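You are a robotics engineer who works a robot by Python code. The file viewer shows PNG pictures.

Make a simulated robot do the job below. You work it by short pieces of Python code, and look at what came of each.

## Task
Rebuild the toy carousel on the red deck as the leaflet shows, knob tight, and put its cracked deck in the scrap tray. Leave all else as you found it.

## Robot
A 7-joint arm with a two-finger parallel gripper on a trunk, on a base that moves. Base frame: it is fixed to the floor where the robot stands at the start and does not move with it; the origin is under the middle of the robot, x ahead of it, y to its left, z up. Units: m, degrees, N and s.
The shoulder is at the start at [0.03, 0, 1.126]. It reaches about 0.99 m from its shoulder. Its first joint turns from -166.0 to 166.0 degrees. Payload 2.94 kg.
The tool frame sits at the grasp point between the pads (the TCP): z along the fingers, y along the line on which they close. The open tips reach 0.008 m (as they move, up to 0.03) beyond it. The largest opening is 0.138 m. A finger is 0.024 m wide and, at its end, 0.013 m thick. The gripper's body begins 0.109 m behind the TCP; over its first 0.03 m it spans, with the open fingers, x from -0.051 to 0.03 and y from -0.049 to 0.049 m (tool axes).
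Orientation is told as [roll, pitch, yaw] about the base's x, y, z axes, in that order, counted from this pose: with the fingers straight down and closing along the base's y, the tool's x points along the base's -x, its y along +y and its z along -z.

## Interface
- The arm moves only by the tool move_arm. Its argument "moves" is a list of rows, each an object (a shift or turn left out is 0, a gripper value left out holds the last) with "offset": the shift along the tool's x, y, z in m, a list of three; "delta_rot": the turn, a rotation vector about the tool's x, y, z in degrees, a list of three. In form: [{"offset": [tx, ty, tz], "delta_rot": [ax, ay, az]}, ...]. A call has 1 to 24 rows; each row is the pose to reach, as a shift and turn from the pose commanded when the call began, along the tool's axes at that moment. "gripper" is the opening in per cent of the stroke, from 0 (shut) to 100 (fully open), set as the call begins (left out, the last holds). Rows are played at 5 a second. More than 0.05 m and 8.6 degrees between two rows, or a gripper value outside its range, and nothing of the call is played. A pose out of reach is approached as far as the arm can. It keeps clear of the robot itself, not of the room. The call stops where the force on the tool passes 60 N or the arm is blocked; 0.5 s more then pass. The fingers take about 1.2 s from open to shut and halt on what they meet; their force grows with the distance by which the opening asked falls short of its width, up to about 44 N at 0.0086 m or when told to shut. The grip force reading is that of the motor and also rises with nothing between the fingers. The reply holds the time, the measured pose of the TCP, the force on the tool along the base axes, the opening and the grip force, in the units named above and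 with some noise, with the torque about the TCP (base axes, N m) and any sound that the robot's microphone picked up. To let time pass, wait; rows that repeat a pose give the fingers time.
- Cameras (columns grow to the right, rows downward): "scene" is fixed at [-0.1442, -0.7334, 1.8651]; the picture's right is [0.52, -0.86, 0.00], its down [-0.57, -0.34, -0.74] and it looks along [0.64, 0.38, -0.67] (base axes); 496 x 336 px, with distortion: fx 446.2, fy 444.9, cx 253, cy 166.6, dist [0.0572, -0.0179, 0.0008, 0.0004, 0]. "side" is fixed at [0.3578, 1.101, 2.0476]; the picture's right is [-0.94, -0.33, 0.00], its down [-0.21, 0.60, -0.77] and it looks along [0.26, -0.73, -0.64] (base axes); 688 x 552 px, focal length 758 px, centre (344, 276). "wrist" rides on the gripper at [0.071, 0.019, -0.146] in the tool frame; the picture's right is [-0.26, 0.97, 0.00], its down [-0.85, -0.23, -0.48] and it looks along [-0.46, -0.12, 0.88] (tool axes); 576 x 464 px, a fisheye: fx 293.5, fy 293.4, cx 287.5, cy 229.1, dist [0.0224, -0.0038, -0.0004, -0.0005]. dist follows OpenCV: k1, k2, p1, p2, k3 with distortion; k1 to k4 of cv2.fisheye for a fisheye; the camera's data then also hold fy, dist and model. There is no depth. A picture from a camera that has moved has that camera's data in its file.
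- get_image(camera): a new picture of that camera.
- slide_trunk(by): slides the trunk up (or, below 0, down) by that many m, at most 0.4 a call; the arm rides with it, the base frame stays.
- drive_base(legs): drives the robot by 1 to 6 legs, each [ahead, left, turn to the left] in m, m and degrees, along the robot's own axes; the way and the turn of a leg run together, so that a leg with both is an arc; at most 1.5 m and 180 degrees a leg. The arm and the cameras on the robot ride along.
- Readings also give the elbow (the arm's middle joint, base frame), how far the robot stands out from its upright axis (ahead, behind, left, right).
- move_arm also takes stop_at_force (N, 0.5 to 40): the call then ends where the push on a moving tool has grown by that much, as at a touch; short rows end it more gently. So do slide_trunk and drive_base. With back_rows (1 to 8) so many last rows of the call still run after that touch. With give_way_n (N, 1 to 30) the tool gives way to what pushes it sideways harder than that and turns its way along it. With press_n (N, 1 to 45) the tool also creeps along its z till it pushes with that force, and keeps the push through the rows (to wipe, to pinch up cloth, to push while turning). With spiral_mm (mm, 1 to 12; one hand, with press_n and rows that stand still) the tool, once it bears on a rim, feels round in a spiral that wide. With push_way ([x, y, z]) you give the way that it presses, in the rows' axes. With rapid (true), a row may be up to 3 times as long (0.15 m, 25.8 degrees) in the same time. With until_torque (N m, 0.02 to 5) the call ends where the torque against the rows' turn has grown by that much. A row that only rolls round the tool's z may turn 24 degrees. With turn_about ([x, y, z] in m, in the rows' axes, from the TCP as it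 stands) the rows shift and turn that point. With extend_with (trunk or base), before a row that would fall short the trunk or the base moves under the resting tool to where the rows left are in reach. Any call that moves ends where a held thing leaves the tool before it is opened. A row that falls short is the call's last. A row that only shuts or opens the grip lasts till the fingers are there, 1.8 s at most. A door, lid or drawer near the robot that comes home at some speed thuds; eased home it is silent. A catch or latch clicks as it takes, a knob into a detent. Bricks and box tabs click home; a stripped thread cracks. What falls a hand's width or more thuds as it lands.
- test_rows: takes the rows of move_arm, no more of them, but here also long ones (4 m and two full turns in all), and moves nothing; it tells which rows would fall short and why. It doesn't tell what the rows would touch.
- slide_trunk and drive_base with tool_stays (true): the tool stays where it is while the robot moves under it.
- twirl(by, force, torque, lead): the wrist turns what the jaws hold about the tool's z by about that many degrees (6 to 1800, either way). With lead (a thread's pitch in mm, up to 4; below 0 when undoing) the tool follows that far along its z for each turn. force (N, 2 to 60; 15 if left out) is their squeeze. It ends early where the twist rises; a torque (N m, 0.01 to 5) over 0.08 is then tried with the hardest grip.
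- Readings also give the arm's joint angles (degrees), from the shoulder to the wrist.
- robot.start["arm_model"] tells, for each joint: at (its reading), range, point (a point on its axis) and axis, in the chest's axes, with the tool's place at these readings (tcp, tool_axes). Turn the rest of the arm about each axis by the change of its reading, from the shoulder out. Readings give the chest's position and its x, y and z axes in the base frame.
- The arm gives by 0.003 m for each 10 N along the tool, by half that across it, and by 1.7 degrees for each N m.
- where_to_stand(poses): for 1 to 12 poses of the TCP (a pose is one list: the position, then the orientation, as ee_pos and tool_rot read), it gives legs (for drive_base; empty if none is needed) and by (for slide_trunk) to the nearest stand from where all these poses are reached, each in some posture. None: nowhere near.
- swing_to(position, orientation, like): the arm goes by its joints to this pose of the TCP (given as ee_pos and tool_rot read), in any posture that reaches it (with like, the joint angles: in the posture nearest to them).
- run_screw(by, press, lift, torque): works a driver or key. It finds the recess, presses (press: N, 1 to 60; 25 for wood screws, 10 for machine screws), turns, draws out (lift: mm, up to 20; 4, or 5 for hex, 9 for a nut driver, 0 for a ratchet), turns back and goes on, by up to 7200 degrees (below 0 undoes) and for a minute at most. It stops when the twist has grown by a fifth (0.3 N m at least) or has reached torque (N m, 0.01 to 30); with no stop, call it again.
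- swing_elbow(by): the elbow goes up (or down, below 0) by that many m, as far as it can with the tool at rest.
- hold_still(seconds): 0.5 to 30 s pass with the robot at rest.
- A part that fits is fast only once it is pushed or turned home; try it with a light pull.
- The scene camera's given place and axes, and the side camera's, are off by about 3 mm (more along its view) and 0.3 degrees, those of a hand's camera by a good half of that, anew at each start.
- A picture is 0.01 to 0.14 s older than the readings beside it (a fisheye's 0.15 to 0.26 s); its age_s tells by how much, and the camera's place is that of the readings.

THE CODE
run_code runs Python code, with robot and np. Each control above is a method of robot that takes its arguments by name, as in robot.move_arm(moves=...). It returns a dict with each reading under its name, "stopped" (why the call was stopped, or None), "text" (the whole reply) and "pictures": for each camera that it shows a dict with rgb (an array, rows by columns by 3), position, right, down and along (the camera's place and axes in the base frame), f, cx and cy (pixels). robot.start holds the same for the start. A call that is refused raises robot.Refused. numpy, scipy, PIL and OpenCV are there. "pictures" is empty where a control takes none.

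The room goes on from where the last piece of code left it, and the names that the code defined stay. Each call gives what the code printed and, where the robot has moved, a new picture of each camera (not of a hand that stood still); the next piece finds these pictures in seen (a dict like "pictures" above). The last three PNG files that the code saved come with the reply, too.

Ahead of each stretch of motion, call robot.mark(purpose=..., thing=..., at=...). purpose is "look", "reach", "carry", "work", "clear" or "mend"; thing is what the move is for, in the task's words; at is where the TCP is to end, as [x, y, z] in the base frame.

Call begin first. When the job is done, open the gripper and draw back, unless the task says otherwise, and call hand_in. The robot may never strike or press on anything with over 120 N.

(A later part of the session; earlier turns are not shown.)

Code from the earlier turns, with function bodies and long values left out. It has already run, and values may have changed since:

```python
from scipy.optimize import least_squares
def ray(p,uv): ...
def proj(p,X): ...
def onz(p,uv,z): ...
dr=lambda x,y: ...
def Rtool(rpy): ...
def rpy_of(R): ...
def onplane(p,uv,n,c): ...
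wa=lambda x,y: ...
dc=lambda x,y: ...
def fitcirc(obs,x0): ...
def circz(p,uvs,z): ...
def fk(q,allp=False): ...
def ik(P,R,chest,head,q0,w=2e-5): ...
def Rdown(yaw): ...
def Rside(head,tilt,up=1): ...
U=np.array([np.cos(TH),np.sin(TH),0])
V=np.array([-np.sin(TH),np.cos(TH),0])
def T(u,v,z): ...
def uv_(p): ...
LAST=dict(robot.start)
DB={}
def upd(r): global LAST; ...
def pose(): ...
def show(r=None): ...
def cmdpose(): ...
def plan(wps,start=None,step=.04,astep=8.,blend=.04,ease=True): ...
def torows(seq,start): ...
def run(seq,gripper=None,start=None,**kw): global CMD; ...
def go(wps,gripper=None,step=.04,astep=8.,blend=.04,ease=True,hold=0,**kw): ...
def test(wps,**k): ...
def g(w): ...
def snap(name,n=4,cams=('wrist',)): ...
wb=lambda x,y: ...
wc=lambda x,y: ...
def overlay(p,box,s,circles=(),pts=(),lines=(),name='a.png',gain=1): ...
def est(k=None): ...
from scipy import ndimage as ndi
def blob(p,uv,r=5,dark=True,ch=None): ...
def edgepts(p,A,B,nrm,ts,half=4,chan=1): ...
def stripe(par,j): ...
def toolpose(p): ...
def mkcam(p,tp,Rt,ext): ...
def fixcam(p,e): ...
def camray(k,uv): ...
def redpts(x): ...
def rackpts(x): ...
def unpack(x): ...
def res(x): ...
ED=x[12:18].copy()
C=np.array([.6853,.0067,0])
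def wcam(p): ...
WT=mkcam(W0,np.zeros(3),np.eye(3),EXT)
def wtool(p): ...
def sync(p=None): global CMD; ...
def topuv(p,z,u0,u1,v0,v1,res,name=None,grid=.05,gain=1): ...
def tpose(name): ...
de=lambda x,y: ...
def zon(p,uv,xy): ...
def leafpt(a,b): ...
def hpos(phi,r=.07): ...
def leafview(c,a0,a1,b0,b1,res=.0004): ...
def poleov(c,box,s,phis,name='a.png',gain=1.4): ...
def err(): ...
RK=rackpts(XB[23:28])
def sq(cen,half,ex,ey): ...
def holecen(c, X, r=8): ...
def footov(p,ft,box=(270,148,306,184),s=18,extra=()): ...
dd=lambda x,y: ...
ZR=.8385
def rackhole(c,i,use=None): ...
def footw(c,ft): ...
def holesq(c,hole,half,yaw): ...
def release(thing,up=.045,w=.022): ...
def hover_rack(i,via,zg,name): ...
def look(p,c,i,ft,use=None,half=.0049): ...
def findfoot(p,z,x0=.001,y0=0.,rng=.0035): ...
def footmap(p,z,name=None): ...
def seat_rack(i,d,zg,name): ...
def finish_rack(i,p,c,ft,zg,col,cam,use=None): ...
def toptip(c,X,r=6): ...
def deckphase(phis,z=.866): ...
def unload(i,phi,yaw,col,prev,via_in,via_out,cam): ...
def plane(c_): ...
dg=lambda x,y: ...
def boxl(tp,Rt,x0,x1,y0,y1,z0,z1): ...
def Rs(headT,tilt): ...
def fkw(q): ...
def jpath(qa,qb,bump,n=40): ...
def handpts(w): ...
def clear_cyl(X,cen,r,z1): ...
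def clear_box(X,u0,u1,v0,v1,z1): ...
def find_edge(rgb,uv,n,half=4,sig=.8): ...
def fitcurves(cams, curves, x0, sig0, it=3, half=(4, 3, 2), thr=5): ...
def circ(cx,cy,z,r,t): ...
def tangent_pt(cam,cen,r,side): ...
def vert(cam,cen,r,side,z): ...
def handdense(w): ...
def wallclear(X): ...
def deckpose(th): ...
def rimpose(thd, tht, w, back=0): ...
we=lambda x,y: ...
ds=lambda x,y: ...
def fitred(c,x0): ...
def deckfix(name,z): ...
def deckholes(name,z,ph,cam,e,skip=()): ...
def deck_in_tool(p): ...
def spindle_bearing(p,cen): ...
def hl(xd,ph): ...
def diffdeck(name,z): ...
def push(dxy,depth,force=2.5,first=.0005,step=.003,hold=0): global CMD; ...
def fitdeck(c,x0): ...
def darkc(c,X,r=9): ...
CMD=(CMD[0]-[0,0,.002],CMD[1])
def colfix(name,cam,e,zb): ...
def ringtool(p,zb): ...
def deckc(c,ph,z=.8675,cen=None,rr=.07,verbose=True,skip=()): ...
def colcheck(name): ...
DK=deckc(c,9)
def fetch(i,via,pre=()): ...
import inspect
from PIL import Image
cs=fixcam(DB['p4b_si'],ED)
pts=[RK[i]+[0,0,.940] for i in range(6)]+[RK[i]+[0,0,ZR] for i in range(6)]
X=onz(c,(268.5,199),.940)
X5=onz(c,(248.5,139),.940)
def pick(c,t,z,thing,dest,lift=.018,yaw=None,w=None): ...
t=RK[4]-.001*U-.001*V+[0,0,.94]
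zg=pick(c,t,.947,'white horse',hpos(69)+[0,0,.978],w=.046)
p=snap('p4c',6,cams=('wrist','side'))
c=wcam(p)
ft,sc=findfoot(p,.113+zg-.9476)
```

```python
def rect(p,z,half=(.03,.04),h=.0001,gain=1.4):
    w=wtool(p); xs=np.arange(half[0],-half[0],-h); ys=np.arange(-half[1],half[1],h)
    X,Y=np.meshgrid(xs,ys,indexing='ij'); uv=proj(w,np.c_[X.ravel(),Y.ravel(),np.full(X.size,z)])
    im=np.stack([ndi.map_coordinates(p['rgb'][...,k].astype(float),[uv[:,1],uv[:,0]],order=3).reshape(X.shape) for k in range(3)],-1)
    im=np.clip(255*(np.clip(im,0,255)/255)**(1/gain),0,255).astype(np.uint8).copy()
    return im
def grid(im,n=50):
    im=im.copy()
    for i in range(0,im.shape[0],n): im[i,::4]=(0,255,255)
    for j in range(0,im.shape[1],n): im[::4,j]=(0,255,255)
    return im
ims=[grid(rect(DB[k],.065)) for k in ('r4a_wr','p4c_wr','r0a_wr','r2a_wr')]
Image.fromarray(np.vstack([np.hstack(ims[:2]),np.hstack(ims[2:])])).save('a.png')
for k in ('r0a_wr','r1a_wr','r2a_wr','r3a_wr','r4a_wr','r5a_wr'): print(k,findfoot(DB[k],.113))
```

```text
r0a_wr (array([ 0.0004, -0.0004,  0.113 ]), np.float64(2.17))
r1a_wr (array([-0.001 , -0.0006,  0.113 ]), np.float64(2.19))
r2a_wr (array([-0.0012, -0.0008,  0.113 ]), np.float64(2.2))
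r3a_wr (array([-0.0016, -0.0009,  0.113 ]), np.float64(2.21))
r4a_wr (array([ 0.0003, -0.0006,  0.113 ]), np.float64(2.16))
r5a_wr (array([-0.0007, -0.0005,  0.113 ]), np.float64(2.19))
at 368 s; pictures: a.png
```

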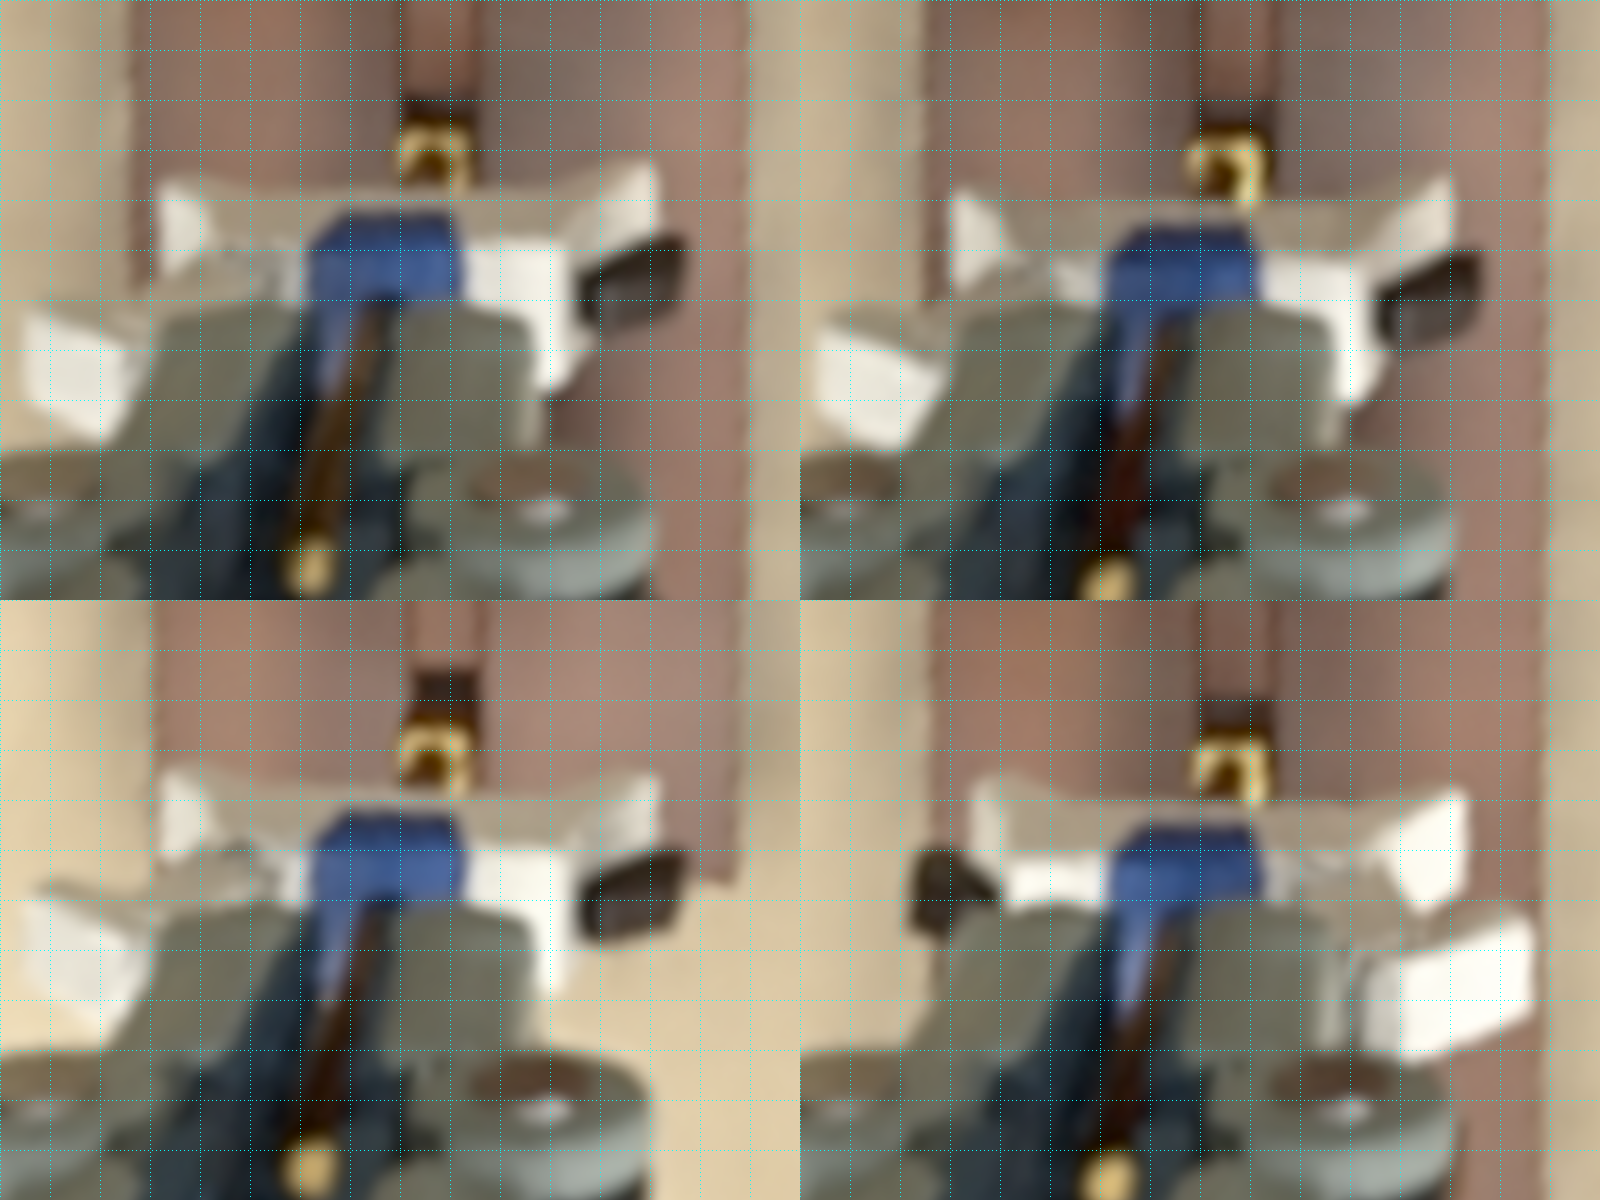

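```python
def bodyyaw(p,zoff=0.,rows=(165,265),cols=((235,300),(310,390),(480,560))):
    im=rect(p,.065+zoff,gain=1).astype(float); gx=np.sqrt(sum(ndi.gaussian_filter(im[...,k],4,order=(1,0))**2 for k in range(3)))
    cs=np.concatenate([np.arange(*c) for c in cols]); rs=np.arange(*rows); best=[]
    for a in np.arange(-8,8.01,.1):
        pr=ndi.map_coordinates(gx,[rs[:,None]+np.tan(np.radians(a))*(cs[None]-400),np.broadcast_to(cs[None],(len(rs),len(cs)))],order=1).mean(1)
        best.append(((pr**2).sum(),a))
    return round(max(best)[1],1)
for k in ('r4a_wr','p4c_wr','r0a_wr','r2a_wr','r1a_wr','r3a_wr','r5a_wr'): print(k,bodyyaw(DB[k]))
FT=ft.copy(); ZG=zg
hole=circ(DK[0],DK[1],DK[3],.07,DK[2]+60); yaw=DK[2]+60-180
Rh=Rdown(yaw); tgt=hole-Rh@np.array([FT[0],FT[1],0]); tgt[2]=1.022
print(hole,tgt,uv_(tgt))
wps=[(CMD[0]*[1,1,0]+[0,0,1.035],None),(T(.635,-.38,1.05),Rdown(-25)),(T(.545,.15,1.05),Rdown(-85)),(T(.56,.285,1.05),Rdown(-105)),(tgt+[0,0,.024],Rh),(tgt,Rh)]
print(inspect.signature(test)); print(test(wps))
```

```text
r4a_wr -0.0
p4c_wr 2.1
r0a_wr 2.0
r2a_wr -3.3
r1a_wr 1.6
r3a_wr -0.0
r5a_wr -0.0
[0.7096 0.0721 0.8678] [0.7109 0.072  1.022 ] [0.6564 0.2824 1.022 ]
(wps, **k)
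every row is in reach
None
at 368 s; pictures: scene, wrist, side
```

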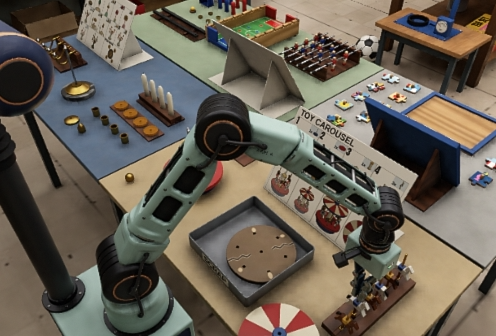

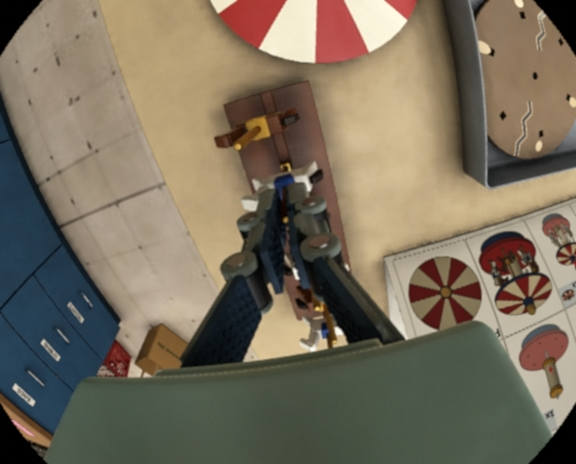

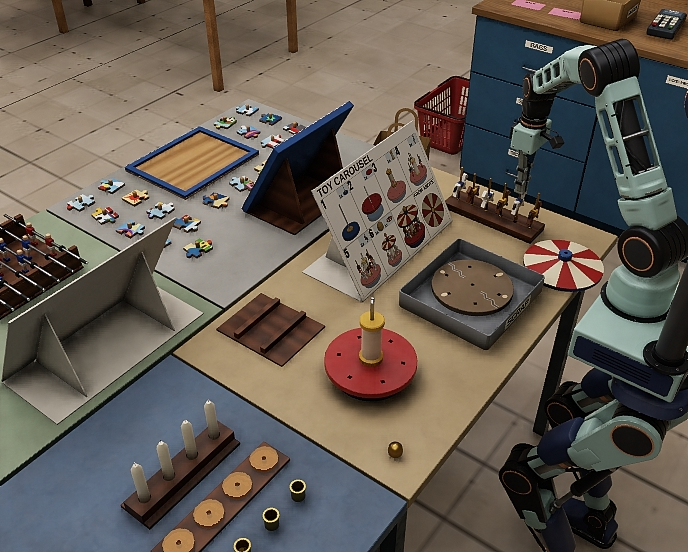

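```python
HY=1.5
Rh=Rdown(yaw+HY); tgt=hole-Rh@np.array([FT[0],FT[1],0]); tgt[2]=1.018
robot.mark(purpose='carry',thing='white horse',at=[tgt[0],tgt[1],ZG+.031])
wps=[(CMD[0]*[1,1,0]+[0,0,1.035],None),(T(.635,-.38,1.05),Rdown(-25)),(T(.545,.15,1.05),Rdown(-85)),(T(.56,.285,1.05),Rdown(-105)),(tgt+[0,0,.026],Rh),(tgt,Rh)]
go(wps,blend=.035,hold=1); err()
p=snap('q4a',8,cams=('wrist','side')); c=wcam(p)
dk=deckc(c,DK[2]); 
ft,sc=findfoot(p,FT[2]); print(ft,sc,bodyyaw(p))
hole=circ(dk[0],dk[1],dk[3],.07,dk[2]+60); h=holecen(c,hole,8); print(hole,h,onz(c,h[0],dk[3]) if h else None)
print('foot',footw(c,ft))
Image.fromarray(footov(p,ft,box=(266,135,310,184),s=16,extra=holesq(c,hole,.0042,dk[2]+60))).save('a.png')
overlay(c,(170,90,410,330),4,pts=[circ(dk[0],dk[1],dk[3],.07,dk[2]+60*k) for k in range(6)],name='b.png',gain=1.3)
```

```text
t 373.8 pos [0.7092, 0.0701, 1.0208] rot [0.1, 0.3, -109.2] F [-0.2, 0.9, 0.5] M [0.02, -0.02, 0.01] w 0.0061 gf 42.2 q [-49.1, 43.8, -1.6, 62.9, 1.3, 73.0, 139.1] stop None
  err mm [-1.9 -1.2  3. ] rot [ 0.25 -0.19  0.25]
  deck [0.6845 0.0065 8.9609 0.8682] holes [(0, np.float64(0.72)), (1, np.float64(1.02)), (2, np.float64(0.57)), (5, np.float64(0.7))] res px 1.44
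[-0.0002 -0.001   0.1113] 2.05 -0.0
[0.7096 0.0719 0.8682] (array([285.7595, 156.2996]), np.float64(74.32404055032586), np.float64(138.1)) [0.7089 0.0705 0.8682]
foot [0.709  0.0706 0.9101]
at 374 s; pictures: scene, wrist, side, a.png, b.png
```

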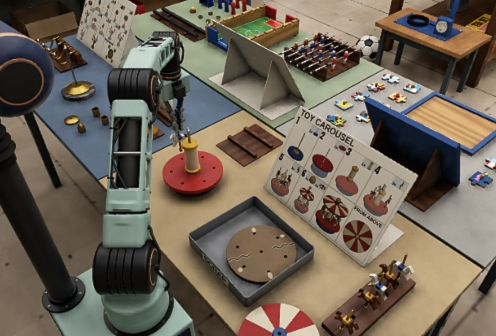

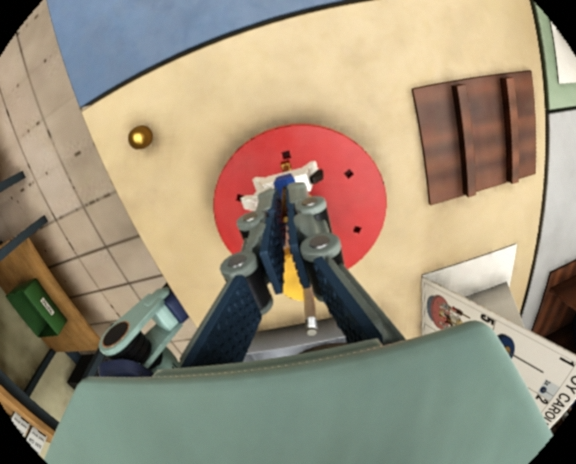

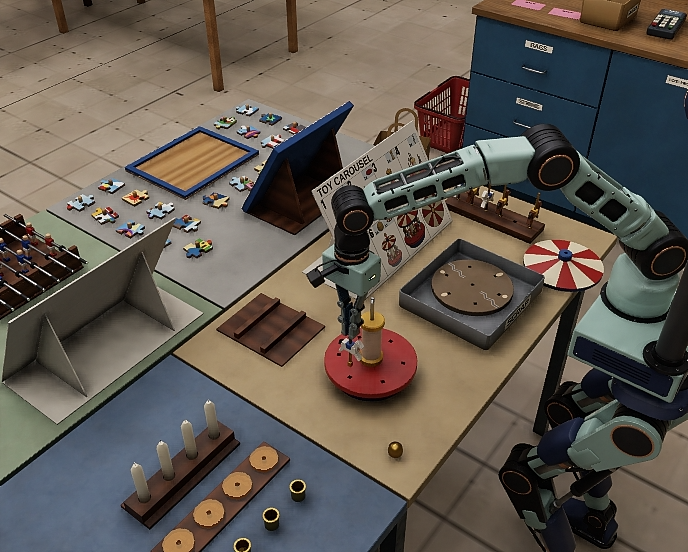

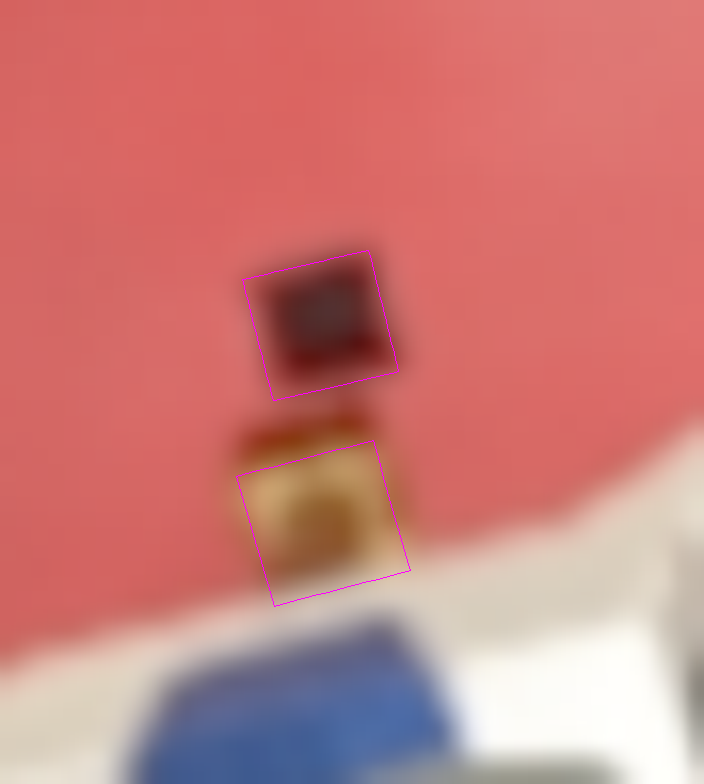

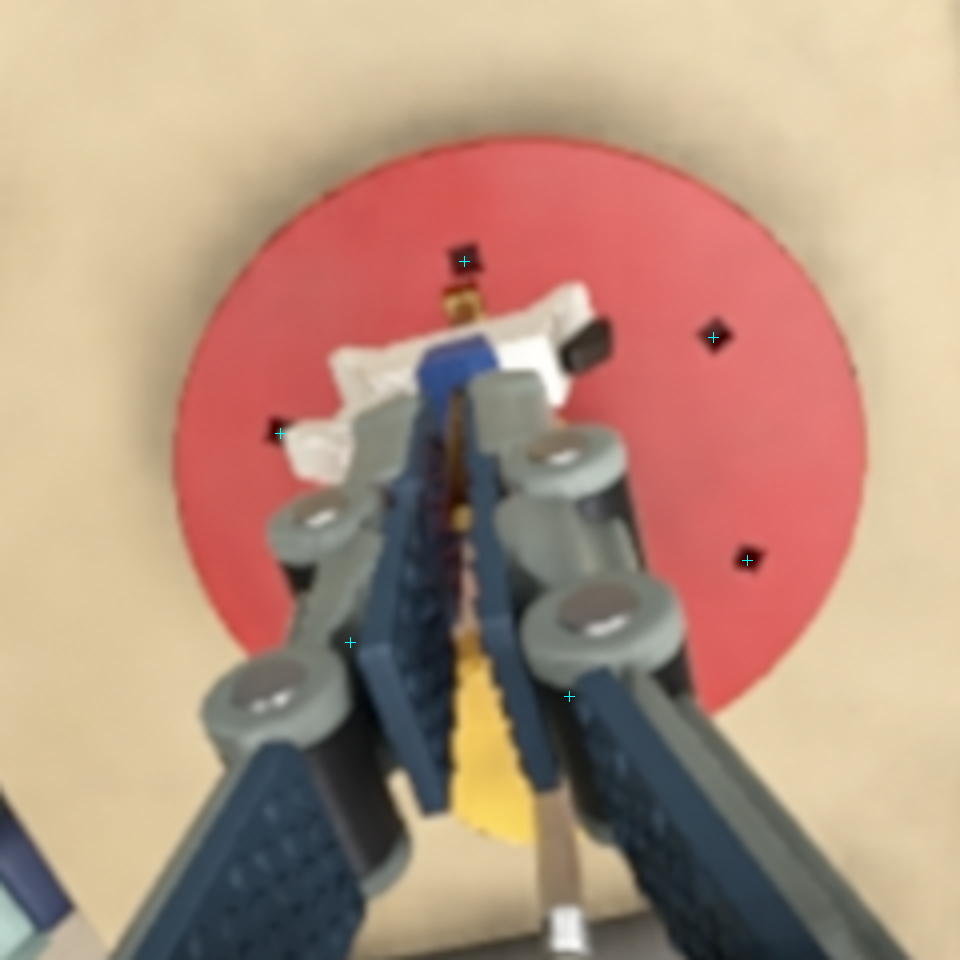

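```python
from scipy.special import erf
def rays(c,uv):
    return np.array([ray(c,q)[1] for q in uv])
def fithole(c,X,yaw,r=8,mask=None,size=None,gam=2.2,ch=0):
    uv0=proj(c,X); iu,iv=int(round(uv0[0])),int(round(uv0[1])); yy,xx=np.mgrid[-r:r+1,-r:r+1]; k=np.hypot(xx,yy)<=r+.3
    px=np.c_[iu+xx[k],iv+yy[k]].astype(float); o=np.array(c['position']); d=rays(c,px); P=o+d*((X[2]-o[2])/d[:,2])[:,None]
    v=(c['rgb'][px[:,1].astype(int),px[:,0].astype(int),ch]/255.)**gam
    if mask is not None: m=mask(px,P); px,P,v=px[m],P[m],v[m]
    def f(x):
        a=np.radians(x[2]); q=(P[:,:2]-X[:2])*1000-x[:2]; s=q@[np.cos(a),np.sin(a)]; t=q@[-np.sin(a),np.cos(a)]; hh=x[3]/2
        B=lambda s:.5*(erf((s+hh)/x[4]/1.414)-erf((s-hh)/x[4]/1.414))
        return np.r_[(x[5]+(x[6]-x[5])*B(s)*B(t)-v)/.015,(x[2]-yaw)/6,[] if size is None else [(x[3]-size)/.05]]
    s=least_squares(f,[0,0,yaw,8.,.8,np.percentile(v,85),v.min()],loss='soft_l1')
    return X+[s.x[0]/1000,s.x[1]/1000,0],s.x,np.sqrt(np.mean(s.fun**2))
def notfoot(c,ft,m=.0013):
    # pixels that the held foot (and all behind it) does not cover
    w=dict(WT); w['rgb']=c['rgb']
    def mask(px,P):
        o=np.array(w['position']); d=rays(w,px); Q=o+d*((ft[2]+.011-o[2])/d[:,2])[:,None]
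        return Q[:,0]>ft[0]+.004+m
    return mask
for k in (0,1,5):
    X=circ(dk[0],dk[1],.8678,.07,dk[2]+60*k)
    H_,x,e=fithole(c,X,dk[2]+60*k,mask=notfoot(c,ft) if k==1 else None); print(k,H_,x.round(2),round(e,2),np.linalg.norm((H_-C)[:2]),np.degrees(np.arctan2(*(H_-C)[1::-1])))
print('foot bottom',footw(c,ft+[0,0,.011]))
ims=[grid(rect(DB[k],.065)) for k in ('q4a_wr','p4c_wr')]
Image.fromarray(np.hstack(ims)).save('a.png')
```

```text
0 [0.7542 0.0174 0.8678] [ 0.63 -0.05  9.85  8.65  1.08  0.7   0.03] 1.43 0.06975614457349866 8.82200605377235
1 [0.7099 0.0718 0.8678] [ 0.35 -0.06 70.2   8.84  1.04  0.6   0.03] 1.0 0.06962403749360807 69.27647002646756
5 [ 0.7289 -0.0478  0.8678] [  0.38   0.08 311.84   8.76   1.25   0.66   0.01] 2.19 0.06977131276404958 -51.37414279902281
foot bottom [0.7091 0.0706 0.8991]
at 374 s; pictures: a.png
```

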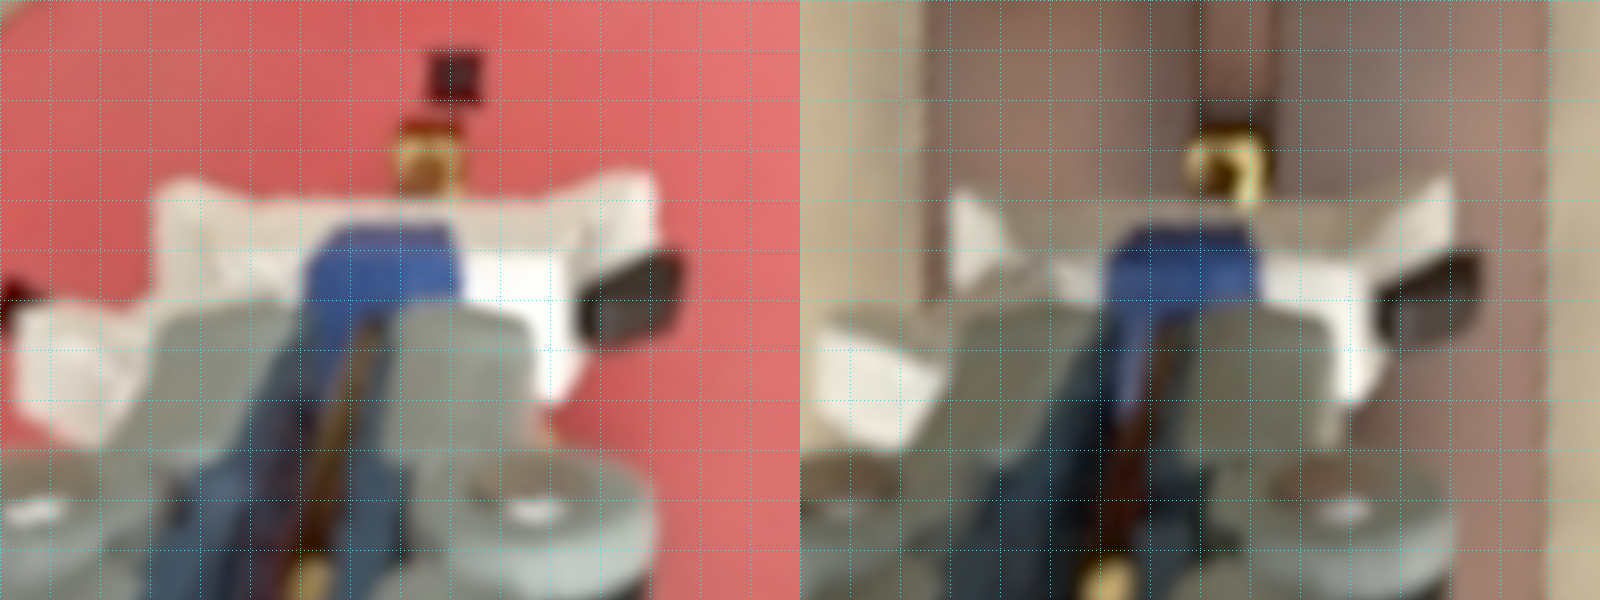

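```python
FT=np.array([-.0003,-.0011,FT[2]])
Rh=Rdown(-110.7)
go([([CMD[0][0]+.0002,CMD[0][1]+.0005,.9928],Rh)],step=.012,hold=1); err()
def fitdeck(c,ph,ks,z=.8678,extra=None):
    Hs=[]
    for k in ks:
        X=circ(DK[0],DK[1],z,.07,ph+60*k); H_,x,e=fithole(c,X,ph+60*k,mask=None,size=8.8); Hs.append(H_); print('   hole',k,H_.round(5),x.round(2),round(e,2))
    return Hs
p=snap('q4b',8,cams=('wrist','side')); c=wcam(p)
Hs=fitdeck(c,9.0,(0,5,2))
print('foot bottom',footw(c,FT+[0,0,.011]).round(5), findfoot(p,FT[2]))
hole=np.array([.7099,.0718,.8678])
Image.fromarray(footov(p,FT,box=(266,135,310,184),s=16,extra=holesq(c,hole,.0044,69))).save('a.png')
overlay(c,(170,90,410,330),4,pts=[circ(dk[0],dk[1],dk[3],.07,dk[2]+60*k) for k in range(6)],name='b.png',gain=1.3)
```

```text
t 375.0 pos [0.7102, 0.0718, 0.9945] rot [0.1, 0.4, -110.6] F [-0.8, 0.7, 0.7] M [-0.04, -0.01, -0.01] w 0.0061 gf 42.5 q [-49.3, 45.0, -2.0, 65.0, 1.6, 69.7, 140.2] stop None
  err mm [-1.2 -1.   2.2] rot [ 0.34 -0.23  0.1 ]
   hole 0 [0.7546 0.0193 0.8678] [0.87 1.71 8.13 8.68 1.   0.66 0.01] 1.25
   hole 5 [ 0.7294 -0.0455  0.8678] [  0.8    2.21 311.41   8.74   1.22   0.66   0.01] 1.25
   hole 2 [0.6419 0.0629 0.8678] [  1.35   1.77 130.78   8.77   1.11   0.49   0.01] 5.5
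foot bottom [0.7094 0.0719 0.8728] (array([-0.0001, -0.0008,  0.1113]), np.float64(2.09))
at 375 s; pictures: scene, wrist, side, a.png, b.png
```

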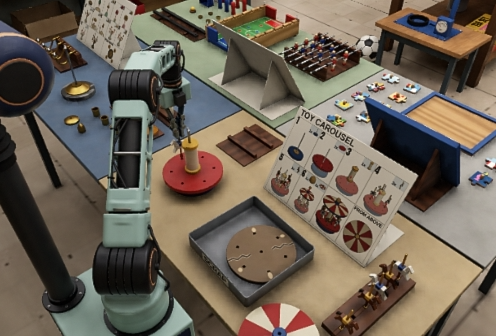

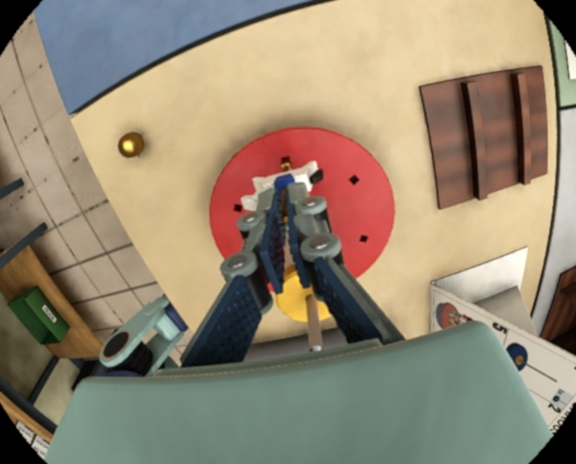

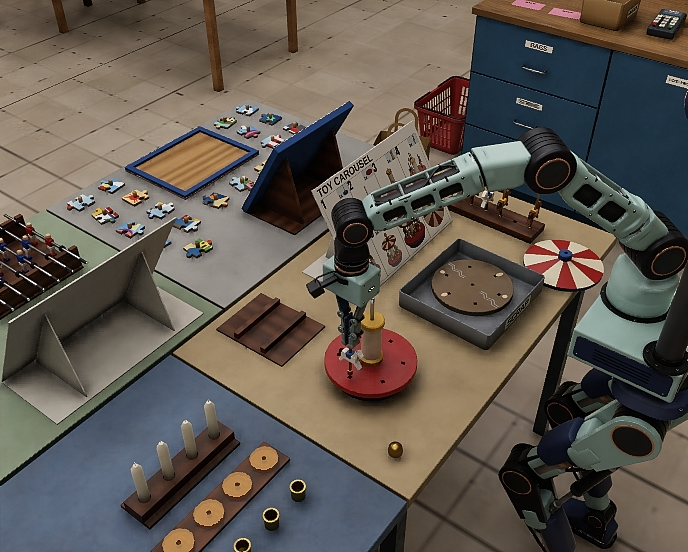

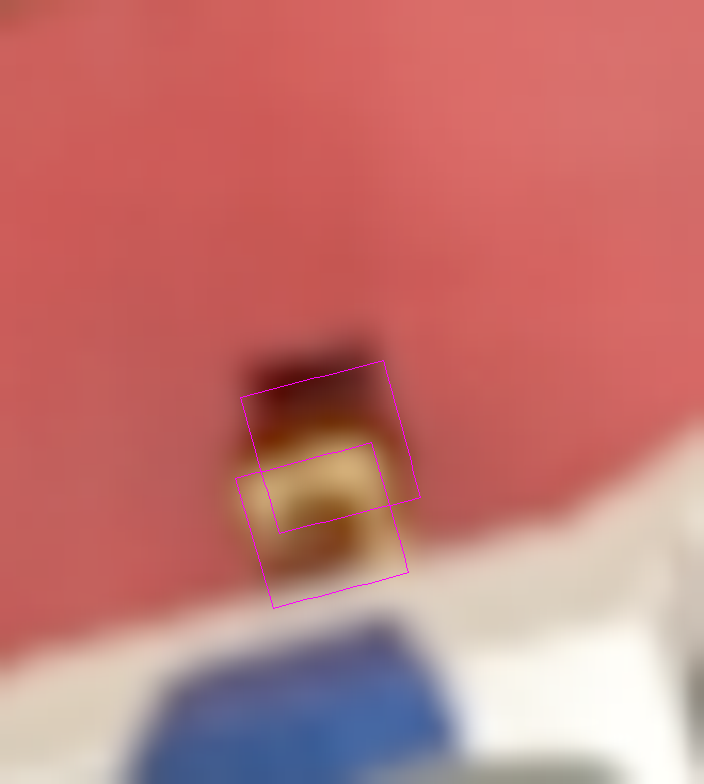

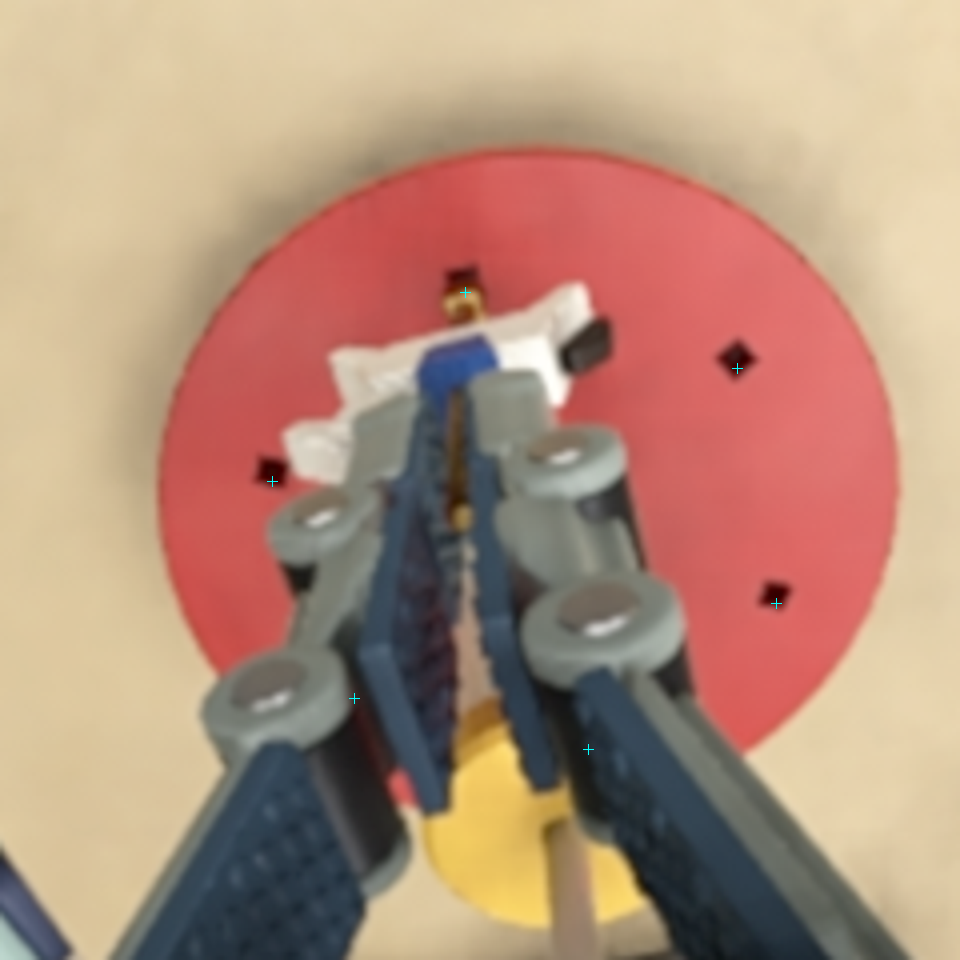

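```python
def fitpose(c,ph,ks,tk,ft,z=.8678,rr=.0698,verbose=True):
    # deck pose from the free holes in this picture; gives hole tk minus foot bottom (world) and the gap
    d0=deckc(c,ph,skip=[k for k in range(6) if k not in ks],verbose=False); q=[]
    for k in ks:
        X=circ(d0[0],d0[1],z,rr,d0[2]+60*k); H_,x,e=fithole(c,X,d0[2]+60*k,size=8.8,r=7,mask=notfoot(c,ft) if k==tk else None); q.append((k,proj(c,H_),e))
    f=lambda x:np.r_[np.concatenate([(proj(c,circ(x[0],x[1],x[3],rr,x[2]+60*k))-uv)/(.1*max(1,e/1.5)) for k,uv,e in q]),(x[3]-z)/.001]
    s=least_squares(f,[d0[0],d0[1],d0[2],z],x_scale=[.001,.001,1,.001]); x=s.x
    H_=circ(x[0],x[1],x[3],rr,x[2]+60*tk); fb=footw(c,ft+[0,0,.011]); d=H_-fb
    if verbose: print('  deck',x.round(4),'res',s.fun.round(1),'e',[round(a[2],1) for a in q],'\n  hole-foot mm',(d*1000).round(2),'tool',(c['Rt'].T@(d*[1,1,0])*1000).round(2))
    return x,H_,d
for nm,ks in (('q4a_wr',(0,1,5)),('q4a_wr',(0,5)),('q4b_wr',(0,5)),('q4b_wr',(0,5,2))):
    cc=wcam(DB[nm]); x,H_,d=fitpose(cc,9,ks,1,FT)
H2,x2,e=fithole(c,H_,69,size=8.8,r=9,mask=notfoot(c,FT,m=-.001)); print(H2,x2.round(2),e, (c['Rt'].T@((H2-footw(c,FT+[0,0,.011]))*[1,1,0])*1000).round(2))
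Image.fromarray(footov(p,FT,box=(266,135,310,184),s=16,extra=holesq(c,H_,.0044,69)+sq(FT+[0,0,.011],.004,np.eye(3)[0],np.eye(3)[1]))).save('a.png')
```

```text
deck [0.6851 0.0068 8.9935 0.8686] res [-1.4  0.5  0.6 -0.6  1.   0.   0.8] e [np.float64(1.4), np.float64(1.1), np.float64(1.9)] 
  hole-foot mm [  1.2    1.45 -30.52] tool [1.77 0.66 0.01]
  deck [0.6852 0.0069 8.7256 0.8682] res [ 0.   0.2 -0.1 -0.3  0.4] e [np.float64(1.4), np.float64(1.9)] 
  hole-foot mm [  1.61   1.46 -30.91] tool [1.91 1.04 0.01]
  deck [0.6856 0.0084 8.8062 0.8671] res [-0.1 -0.3  0.1  0.3 -0.7] e [np.float64(1.3), np.float64(1.4)] 
  hole-foot mm [ 1.45  1.63 -5.65] tool [2.04 0.79 0.01]
  deck [0.6856 0.0084 8.8669 0.8673] res [-0.5 -0.3  0.4  0.6  0.3 -0.4 -0.5] e [np.float64(1.3), np.float64(1.4), np.float64(3.2)] 
  hole-foot mm [ 1.36  1.69 -5.46] tool [2.06 0.68 0.01]
[0.7102 0.0737 0.8673] [-0.51  0.15 66.16  9.11  1.12  0.43  0.03] 1.9302606563468256 [2.02 0.15 0.01]
at 375 s; pictures: a.png
```

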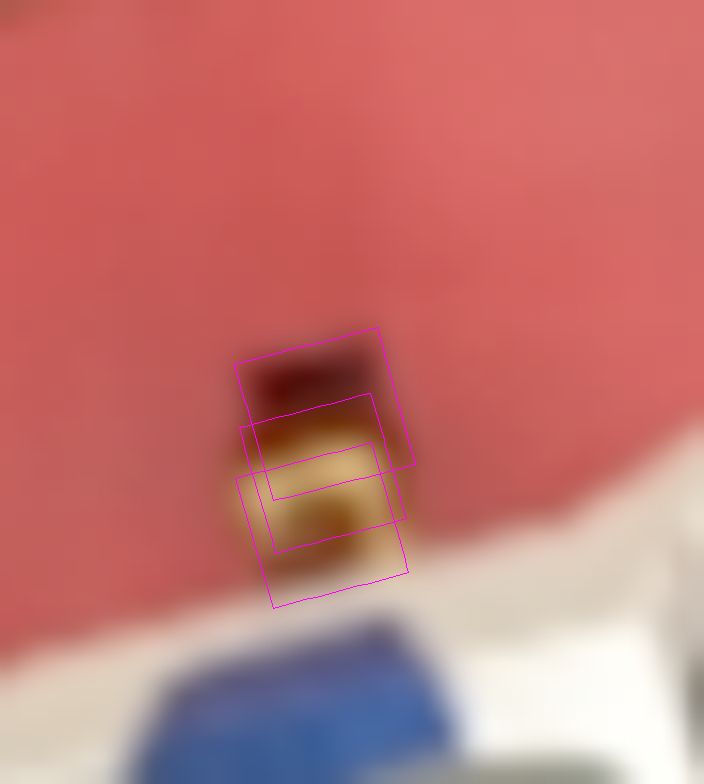

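```python
FT[1]=-.0010
go([(CMD[0]+[.0011,.0015,-.003],None)],ease=False,hold=2); err()
p=snap('q4c',8); c=wcam(p)
x,H_,d=fitpose(c,9,(0,5,2),1,FT)
H2,x2,e=fithole(c,H_,69,size=8.8,r=9,mask=notfoot(c,FT,m=-.001)); print(x2.round(2),e, (c['Rt'].T@((H2-footw(c,FT+[0,0,.011]))*[1,1,0])*1000).round(2))
Image.fromarray(footov(p,FT,box=(266,135,310,184),s=16,extra=holesq(c,H_,.0044,69))).save('a.png')
```

```text
t 375.7 pos [0.712, 0.0723, 0.9933] rot [0.1, 0.4, -110.6] F [0.7, 0.3, -0.1] M [0.01, 0.02, -0.02] w 0.0061 gf 42.5 q [-49.3, 45.7, -2.0, 64.3, 1.6, 69.8, 140.2] stop None
    ['mean force: [-0.15, -0.01, -0.54]']
  err mm [-0.4 -1.7  2.9] rot [ 0.34 -0.23  0.1 ]
  deck [0.6858 0.0079 8.8462 0.8677] res [-0.3  0.1  0.3  0.1  0.1 -0.7 -0.1] e [np.float64(1.2), np.float64(1.2), np.float64(5.4)] 
  hole-foot mm [-0.58 -0.15 -2.72] tool [-0.34 -0.49 -0.  ]
[-0.41  0.   66.    8.82  1.48  0.36  0.  ] 0.8065622971913371 [-0.49 -0.88 -0.  ]
at 376 s; pictures: scene, wrist, side, a.png
```

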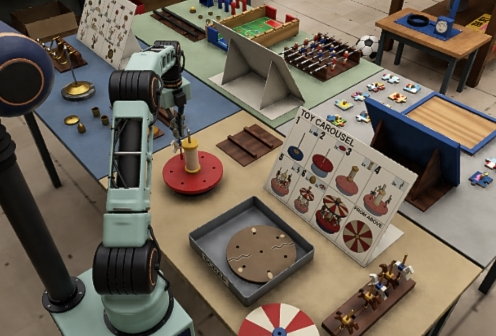

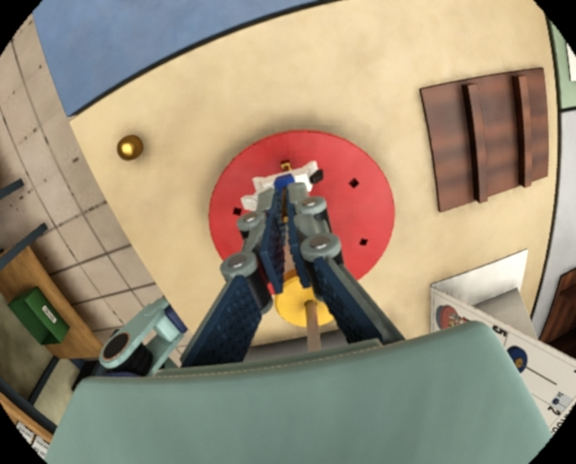

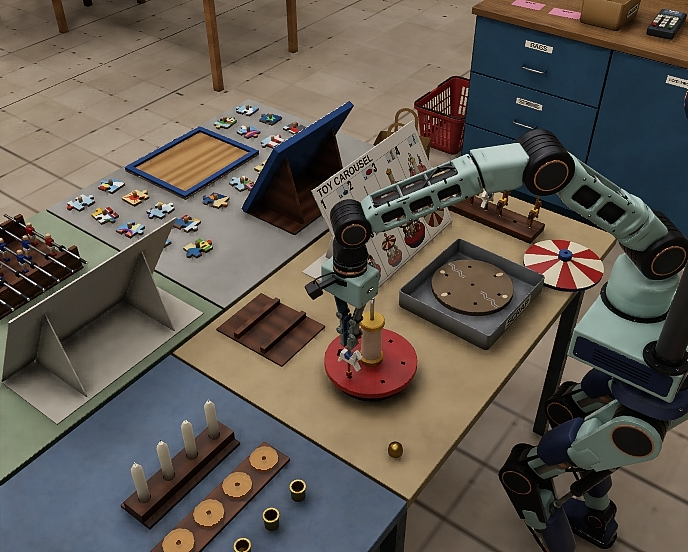

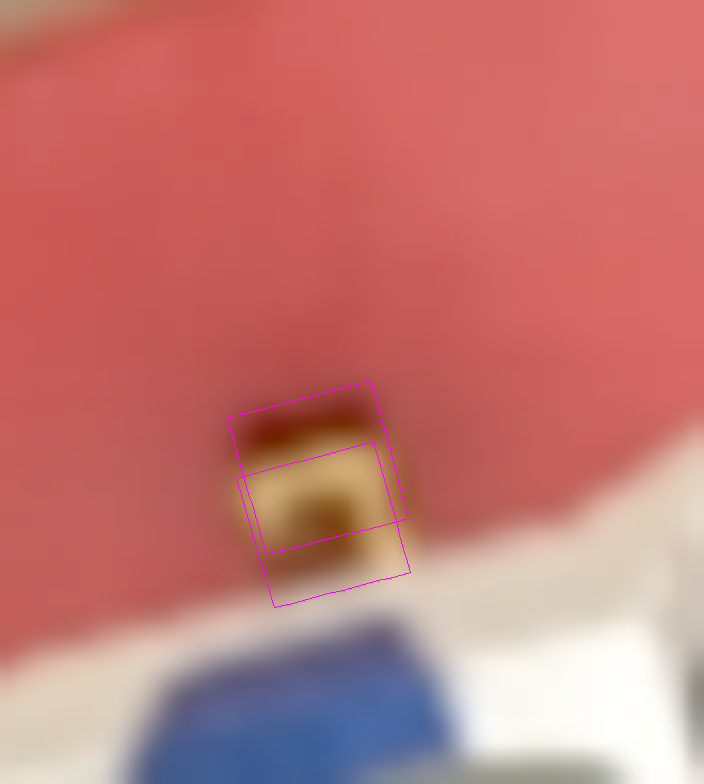

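```python
r=push((-.0005,-.00015),.019,force=2.5,first=.0008,step=.003); err()
p=snap('q4d',6); c=wcam(p)
x,H_,d=fitpose(c,9,(0,5,2),1,FT)
Image.fromarray(footov(p,FT,box=(266,135,310,184),s=16,extra=holesq(c,H_,.0044,69))).save('a.png')
```

```text
push: went 0.0029 stopped True pos [0.7112, 0.0723, 0.989] F [-0.6, -0.6, 1.3] M [-0.01, 0.0, -0.01] w 0.0061 t 377.1 []
  err mm [-0.7 -1.2  1.5] rot [ 0.25 -0.2   0.1 ]
  deck [0.6843 0.0068 8.8949 0.8682] res [-0.1  0.2  0.1 -0.1  0.  -0.5  0.4] e [np.float64(0.8), np.float64(1.1), np.float64(7.4)] 
  hole-foot mm [-0.74 -0.24  2.33] tool [-0.49 -0.61 -0.  ]
at 377 s; pictures: scene, wrist, side, a.png
```

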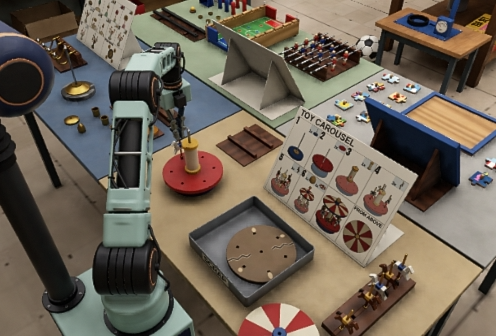

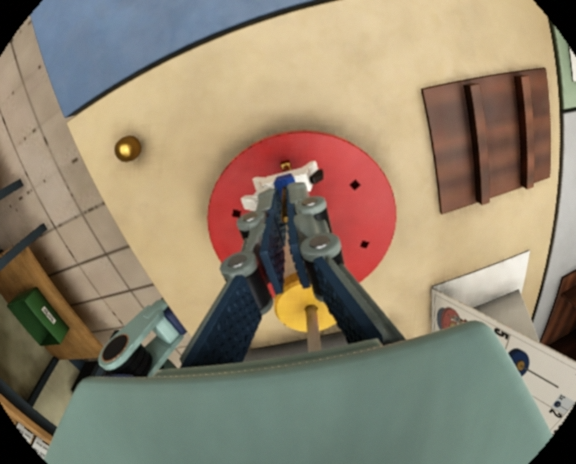

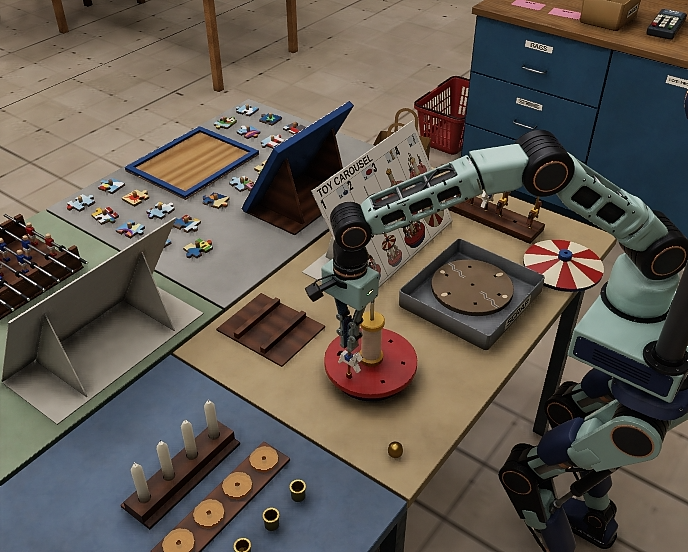

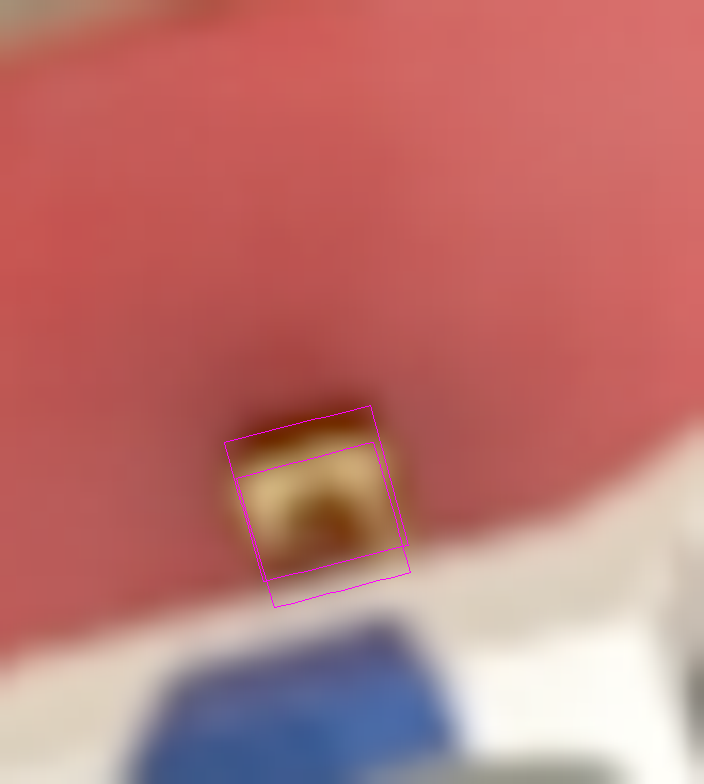

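```python
go([(CMD[0]+[-.0006,-.0002,.0022],None)],ease=False,hold=2); err()
p=snap('q4e',8); c=wcam(p)
x,H_,d=fitpose(c,9,(0,5,2),1,FT)
Image.fromarray(footov(p,FT,box=(266,135,310,184),s=16,extra=holesq(c,H_,.0044,69))).save('a.png')
```

```text
t 377.9 pos [0.7103, 0.0716, 0.9884] rot [0.1, 0.4, -110.6] F [0.0, -0.1, -0.7] M [-0.02, 0.0, 0.01] w 0.0061 gf 42.8 q [-49.4, 45.5, -2.0, 65.2, 1.6, 69.1, 140.2] stop None
    ['mean force: [0.1, 0.13, -0.03]']
  err mm [-1.2 -1.7 -0.4] rot [ 0.34 -0.23  0.1 ]
  deck [0.6853 0.0075 8.9638 0.8687] res [-0.6  0.2  0.5  0.1  0.6 -0.9  0.9] e [np.float64(0.9), np.float64(1.6), np.float64(4.6)] 
  hole-foot mm [0.75 0.39 1.19] tool [0.62 0.56 0.  ]
at 378 s; pictures: scene, wrist, side, a.png
```

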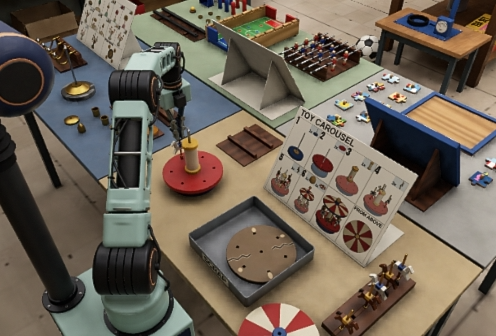

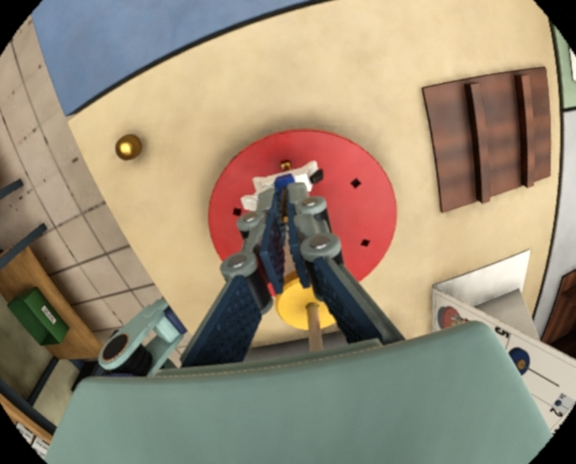

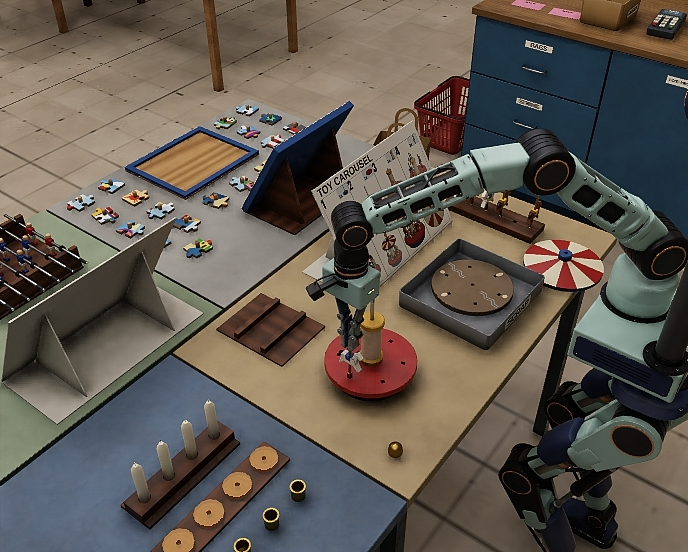

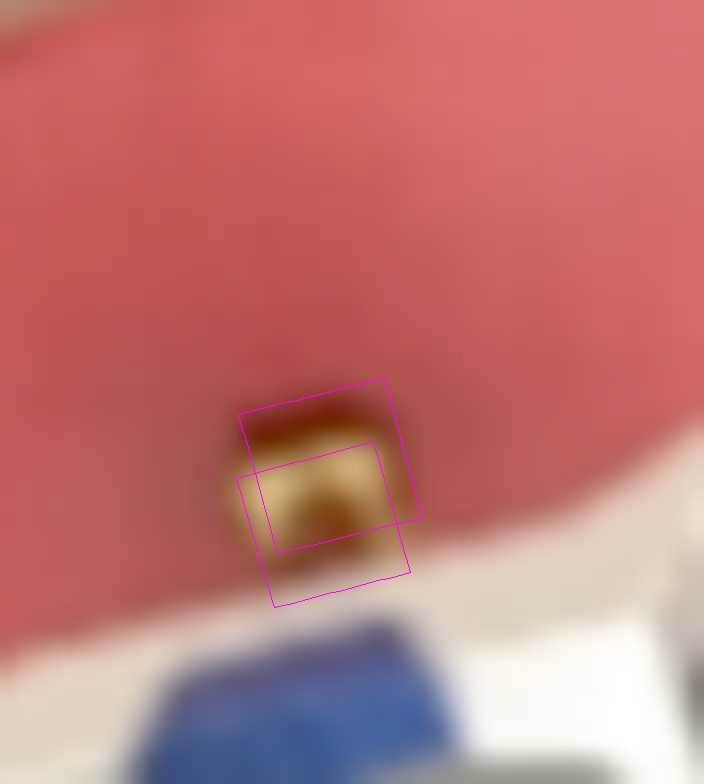

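```python
r=push((.0004,.0002),.017,force=2.5,first=.0004,step=.002); err()
p=snap('q4f',6); c=wcam(p)
x,H_,d=fitpose(c,9,(0,5,2),1,FT)
Image.fromarray(footov(p,FT,box=(266,135,310,184),s=16,extra=holesq(c,H_,.0044,69))).save('a.png')
```

```text
push: went 0.0016 stopped True pos [0.7104, 0.0734, 0.9868] F [-0.4, 0.0, 2.1] M [-0.04, 0.04, -0.01] w 0.0061 t 379.4 []
  err mm [-0.9 -0.6 -0.2] rot [ 0.25 -0.2   0.1 ]
  deck [0.6846 0.0077 8.967  0.868 ] res [ 0.   0.2  0.  -0.2 -0.3 -0.2  0.2] e [np.float64(0.9), np.float64(1.0), np.float64(8.0)] 
  hole-foot mm [ 0.16 -0.5   3.21] tool [-0.41  0.32 -0.  ]
at 379 s; pictures: scene, wrist, side, a.png
```

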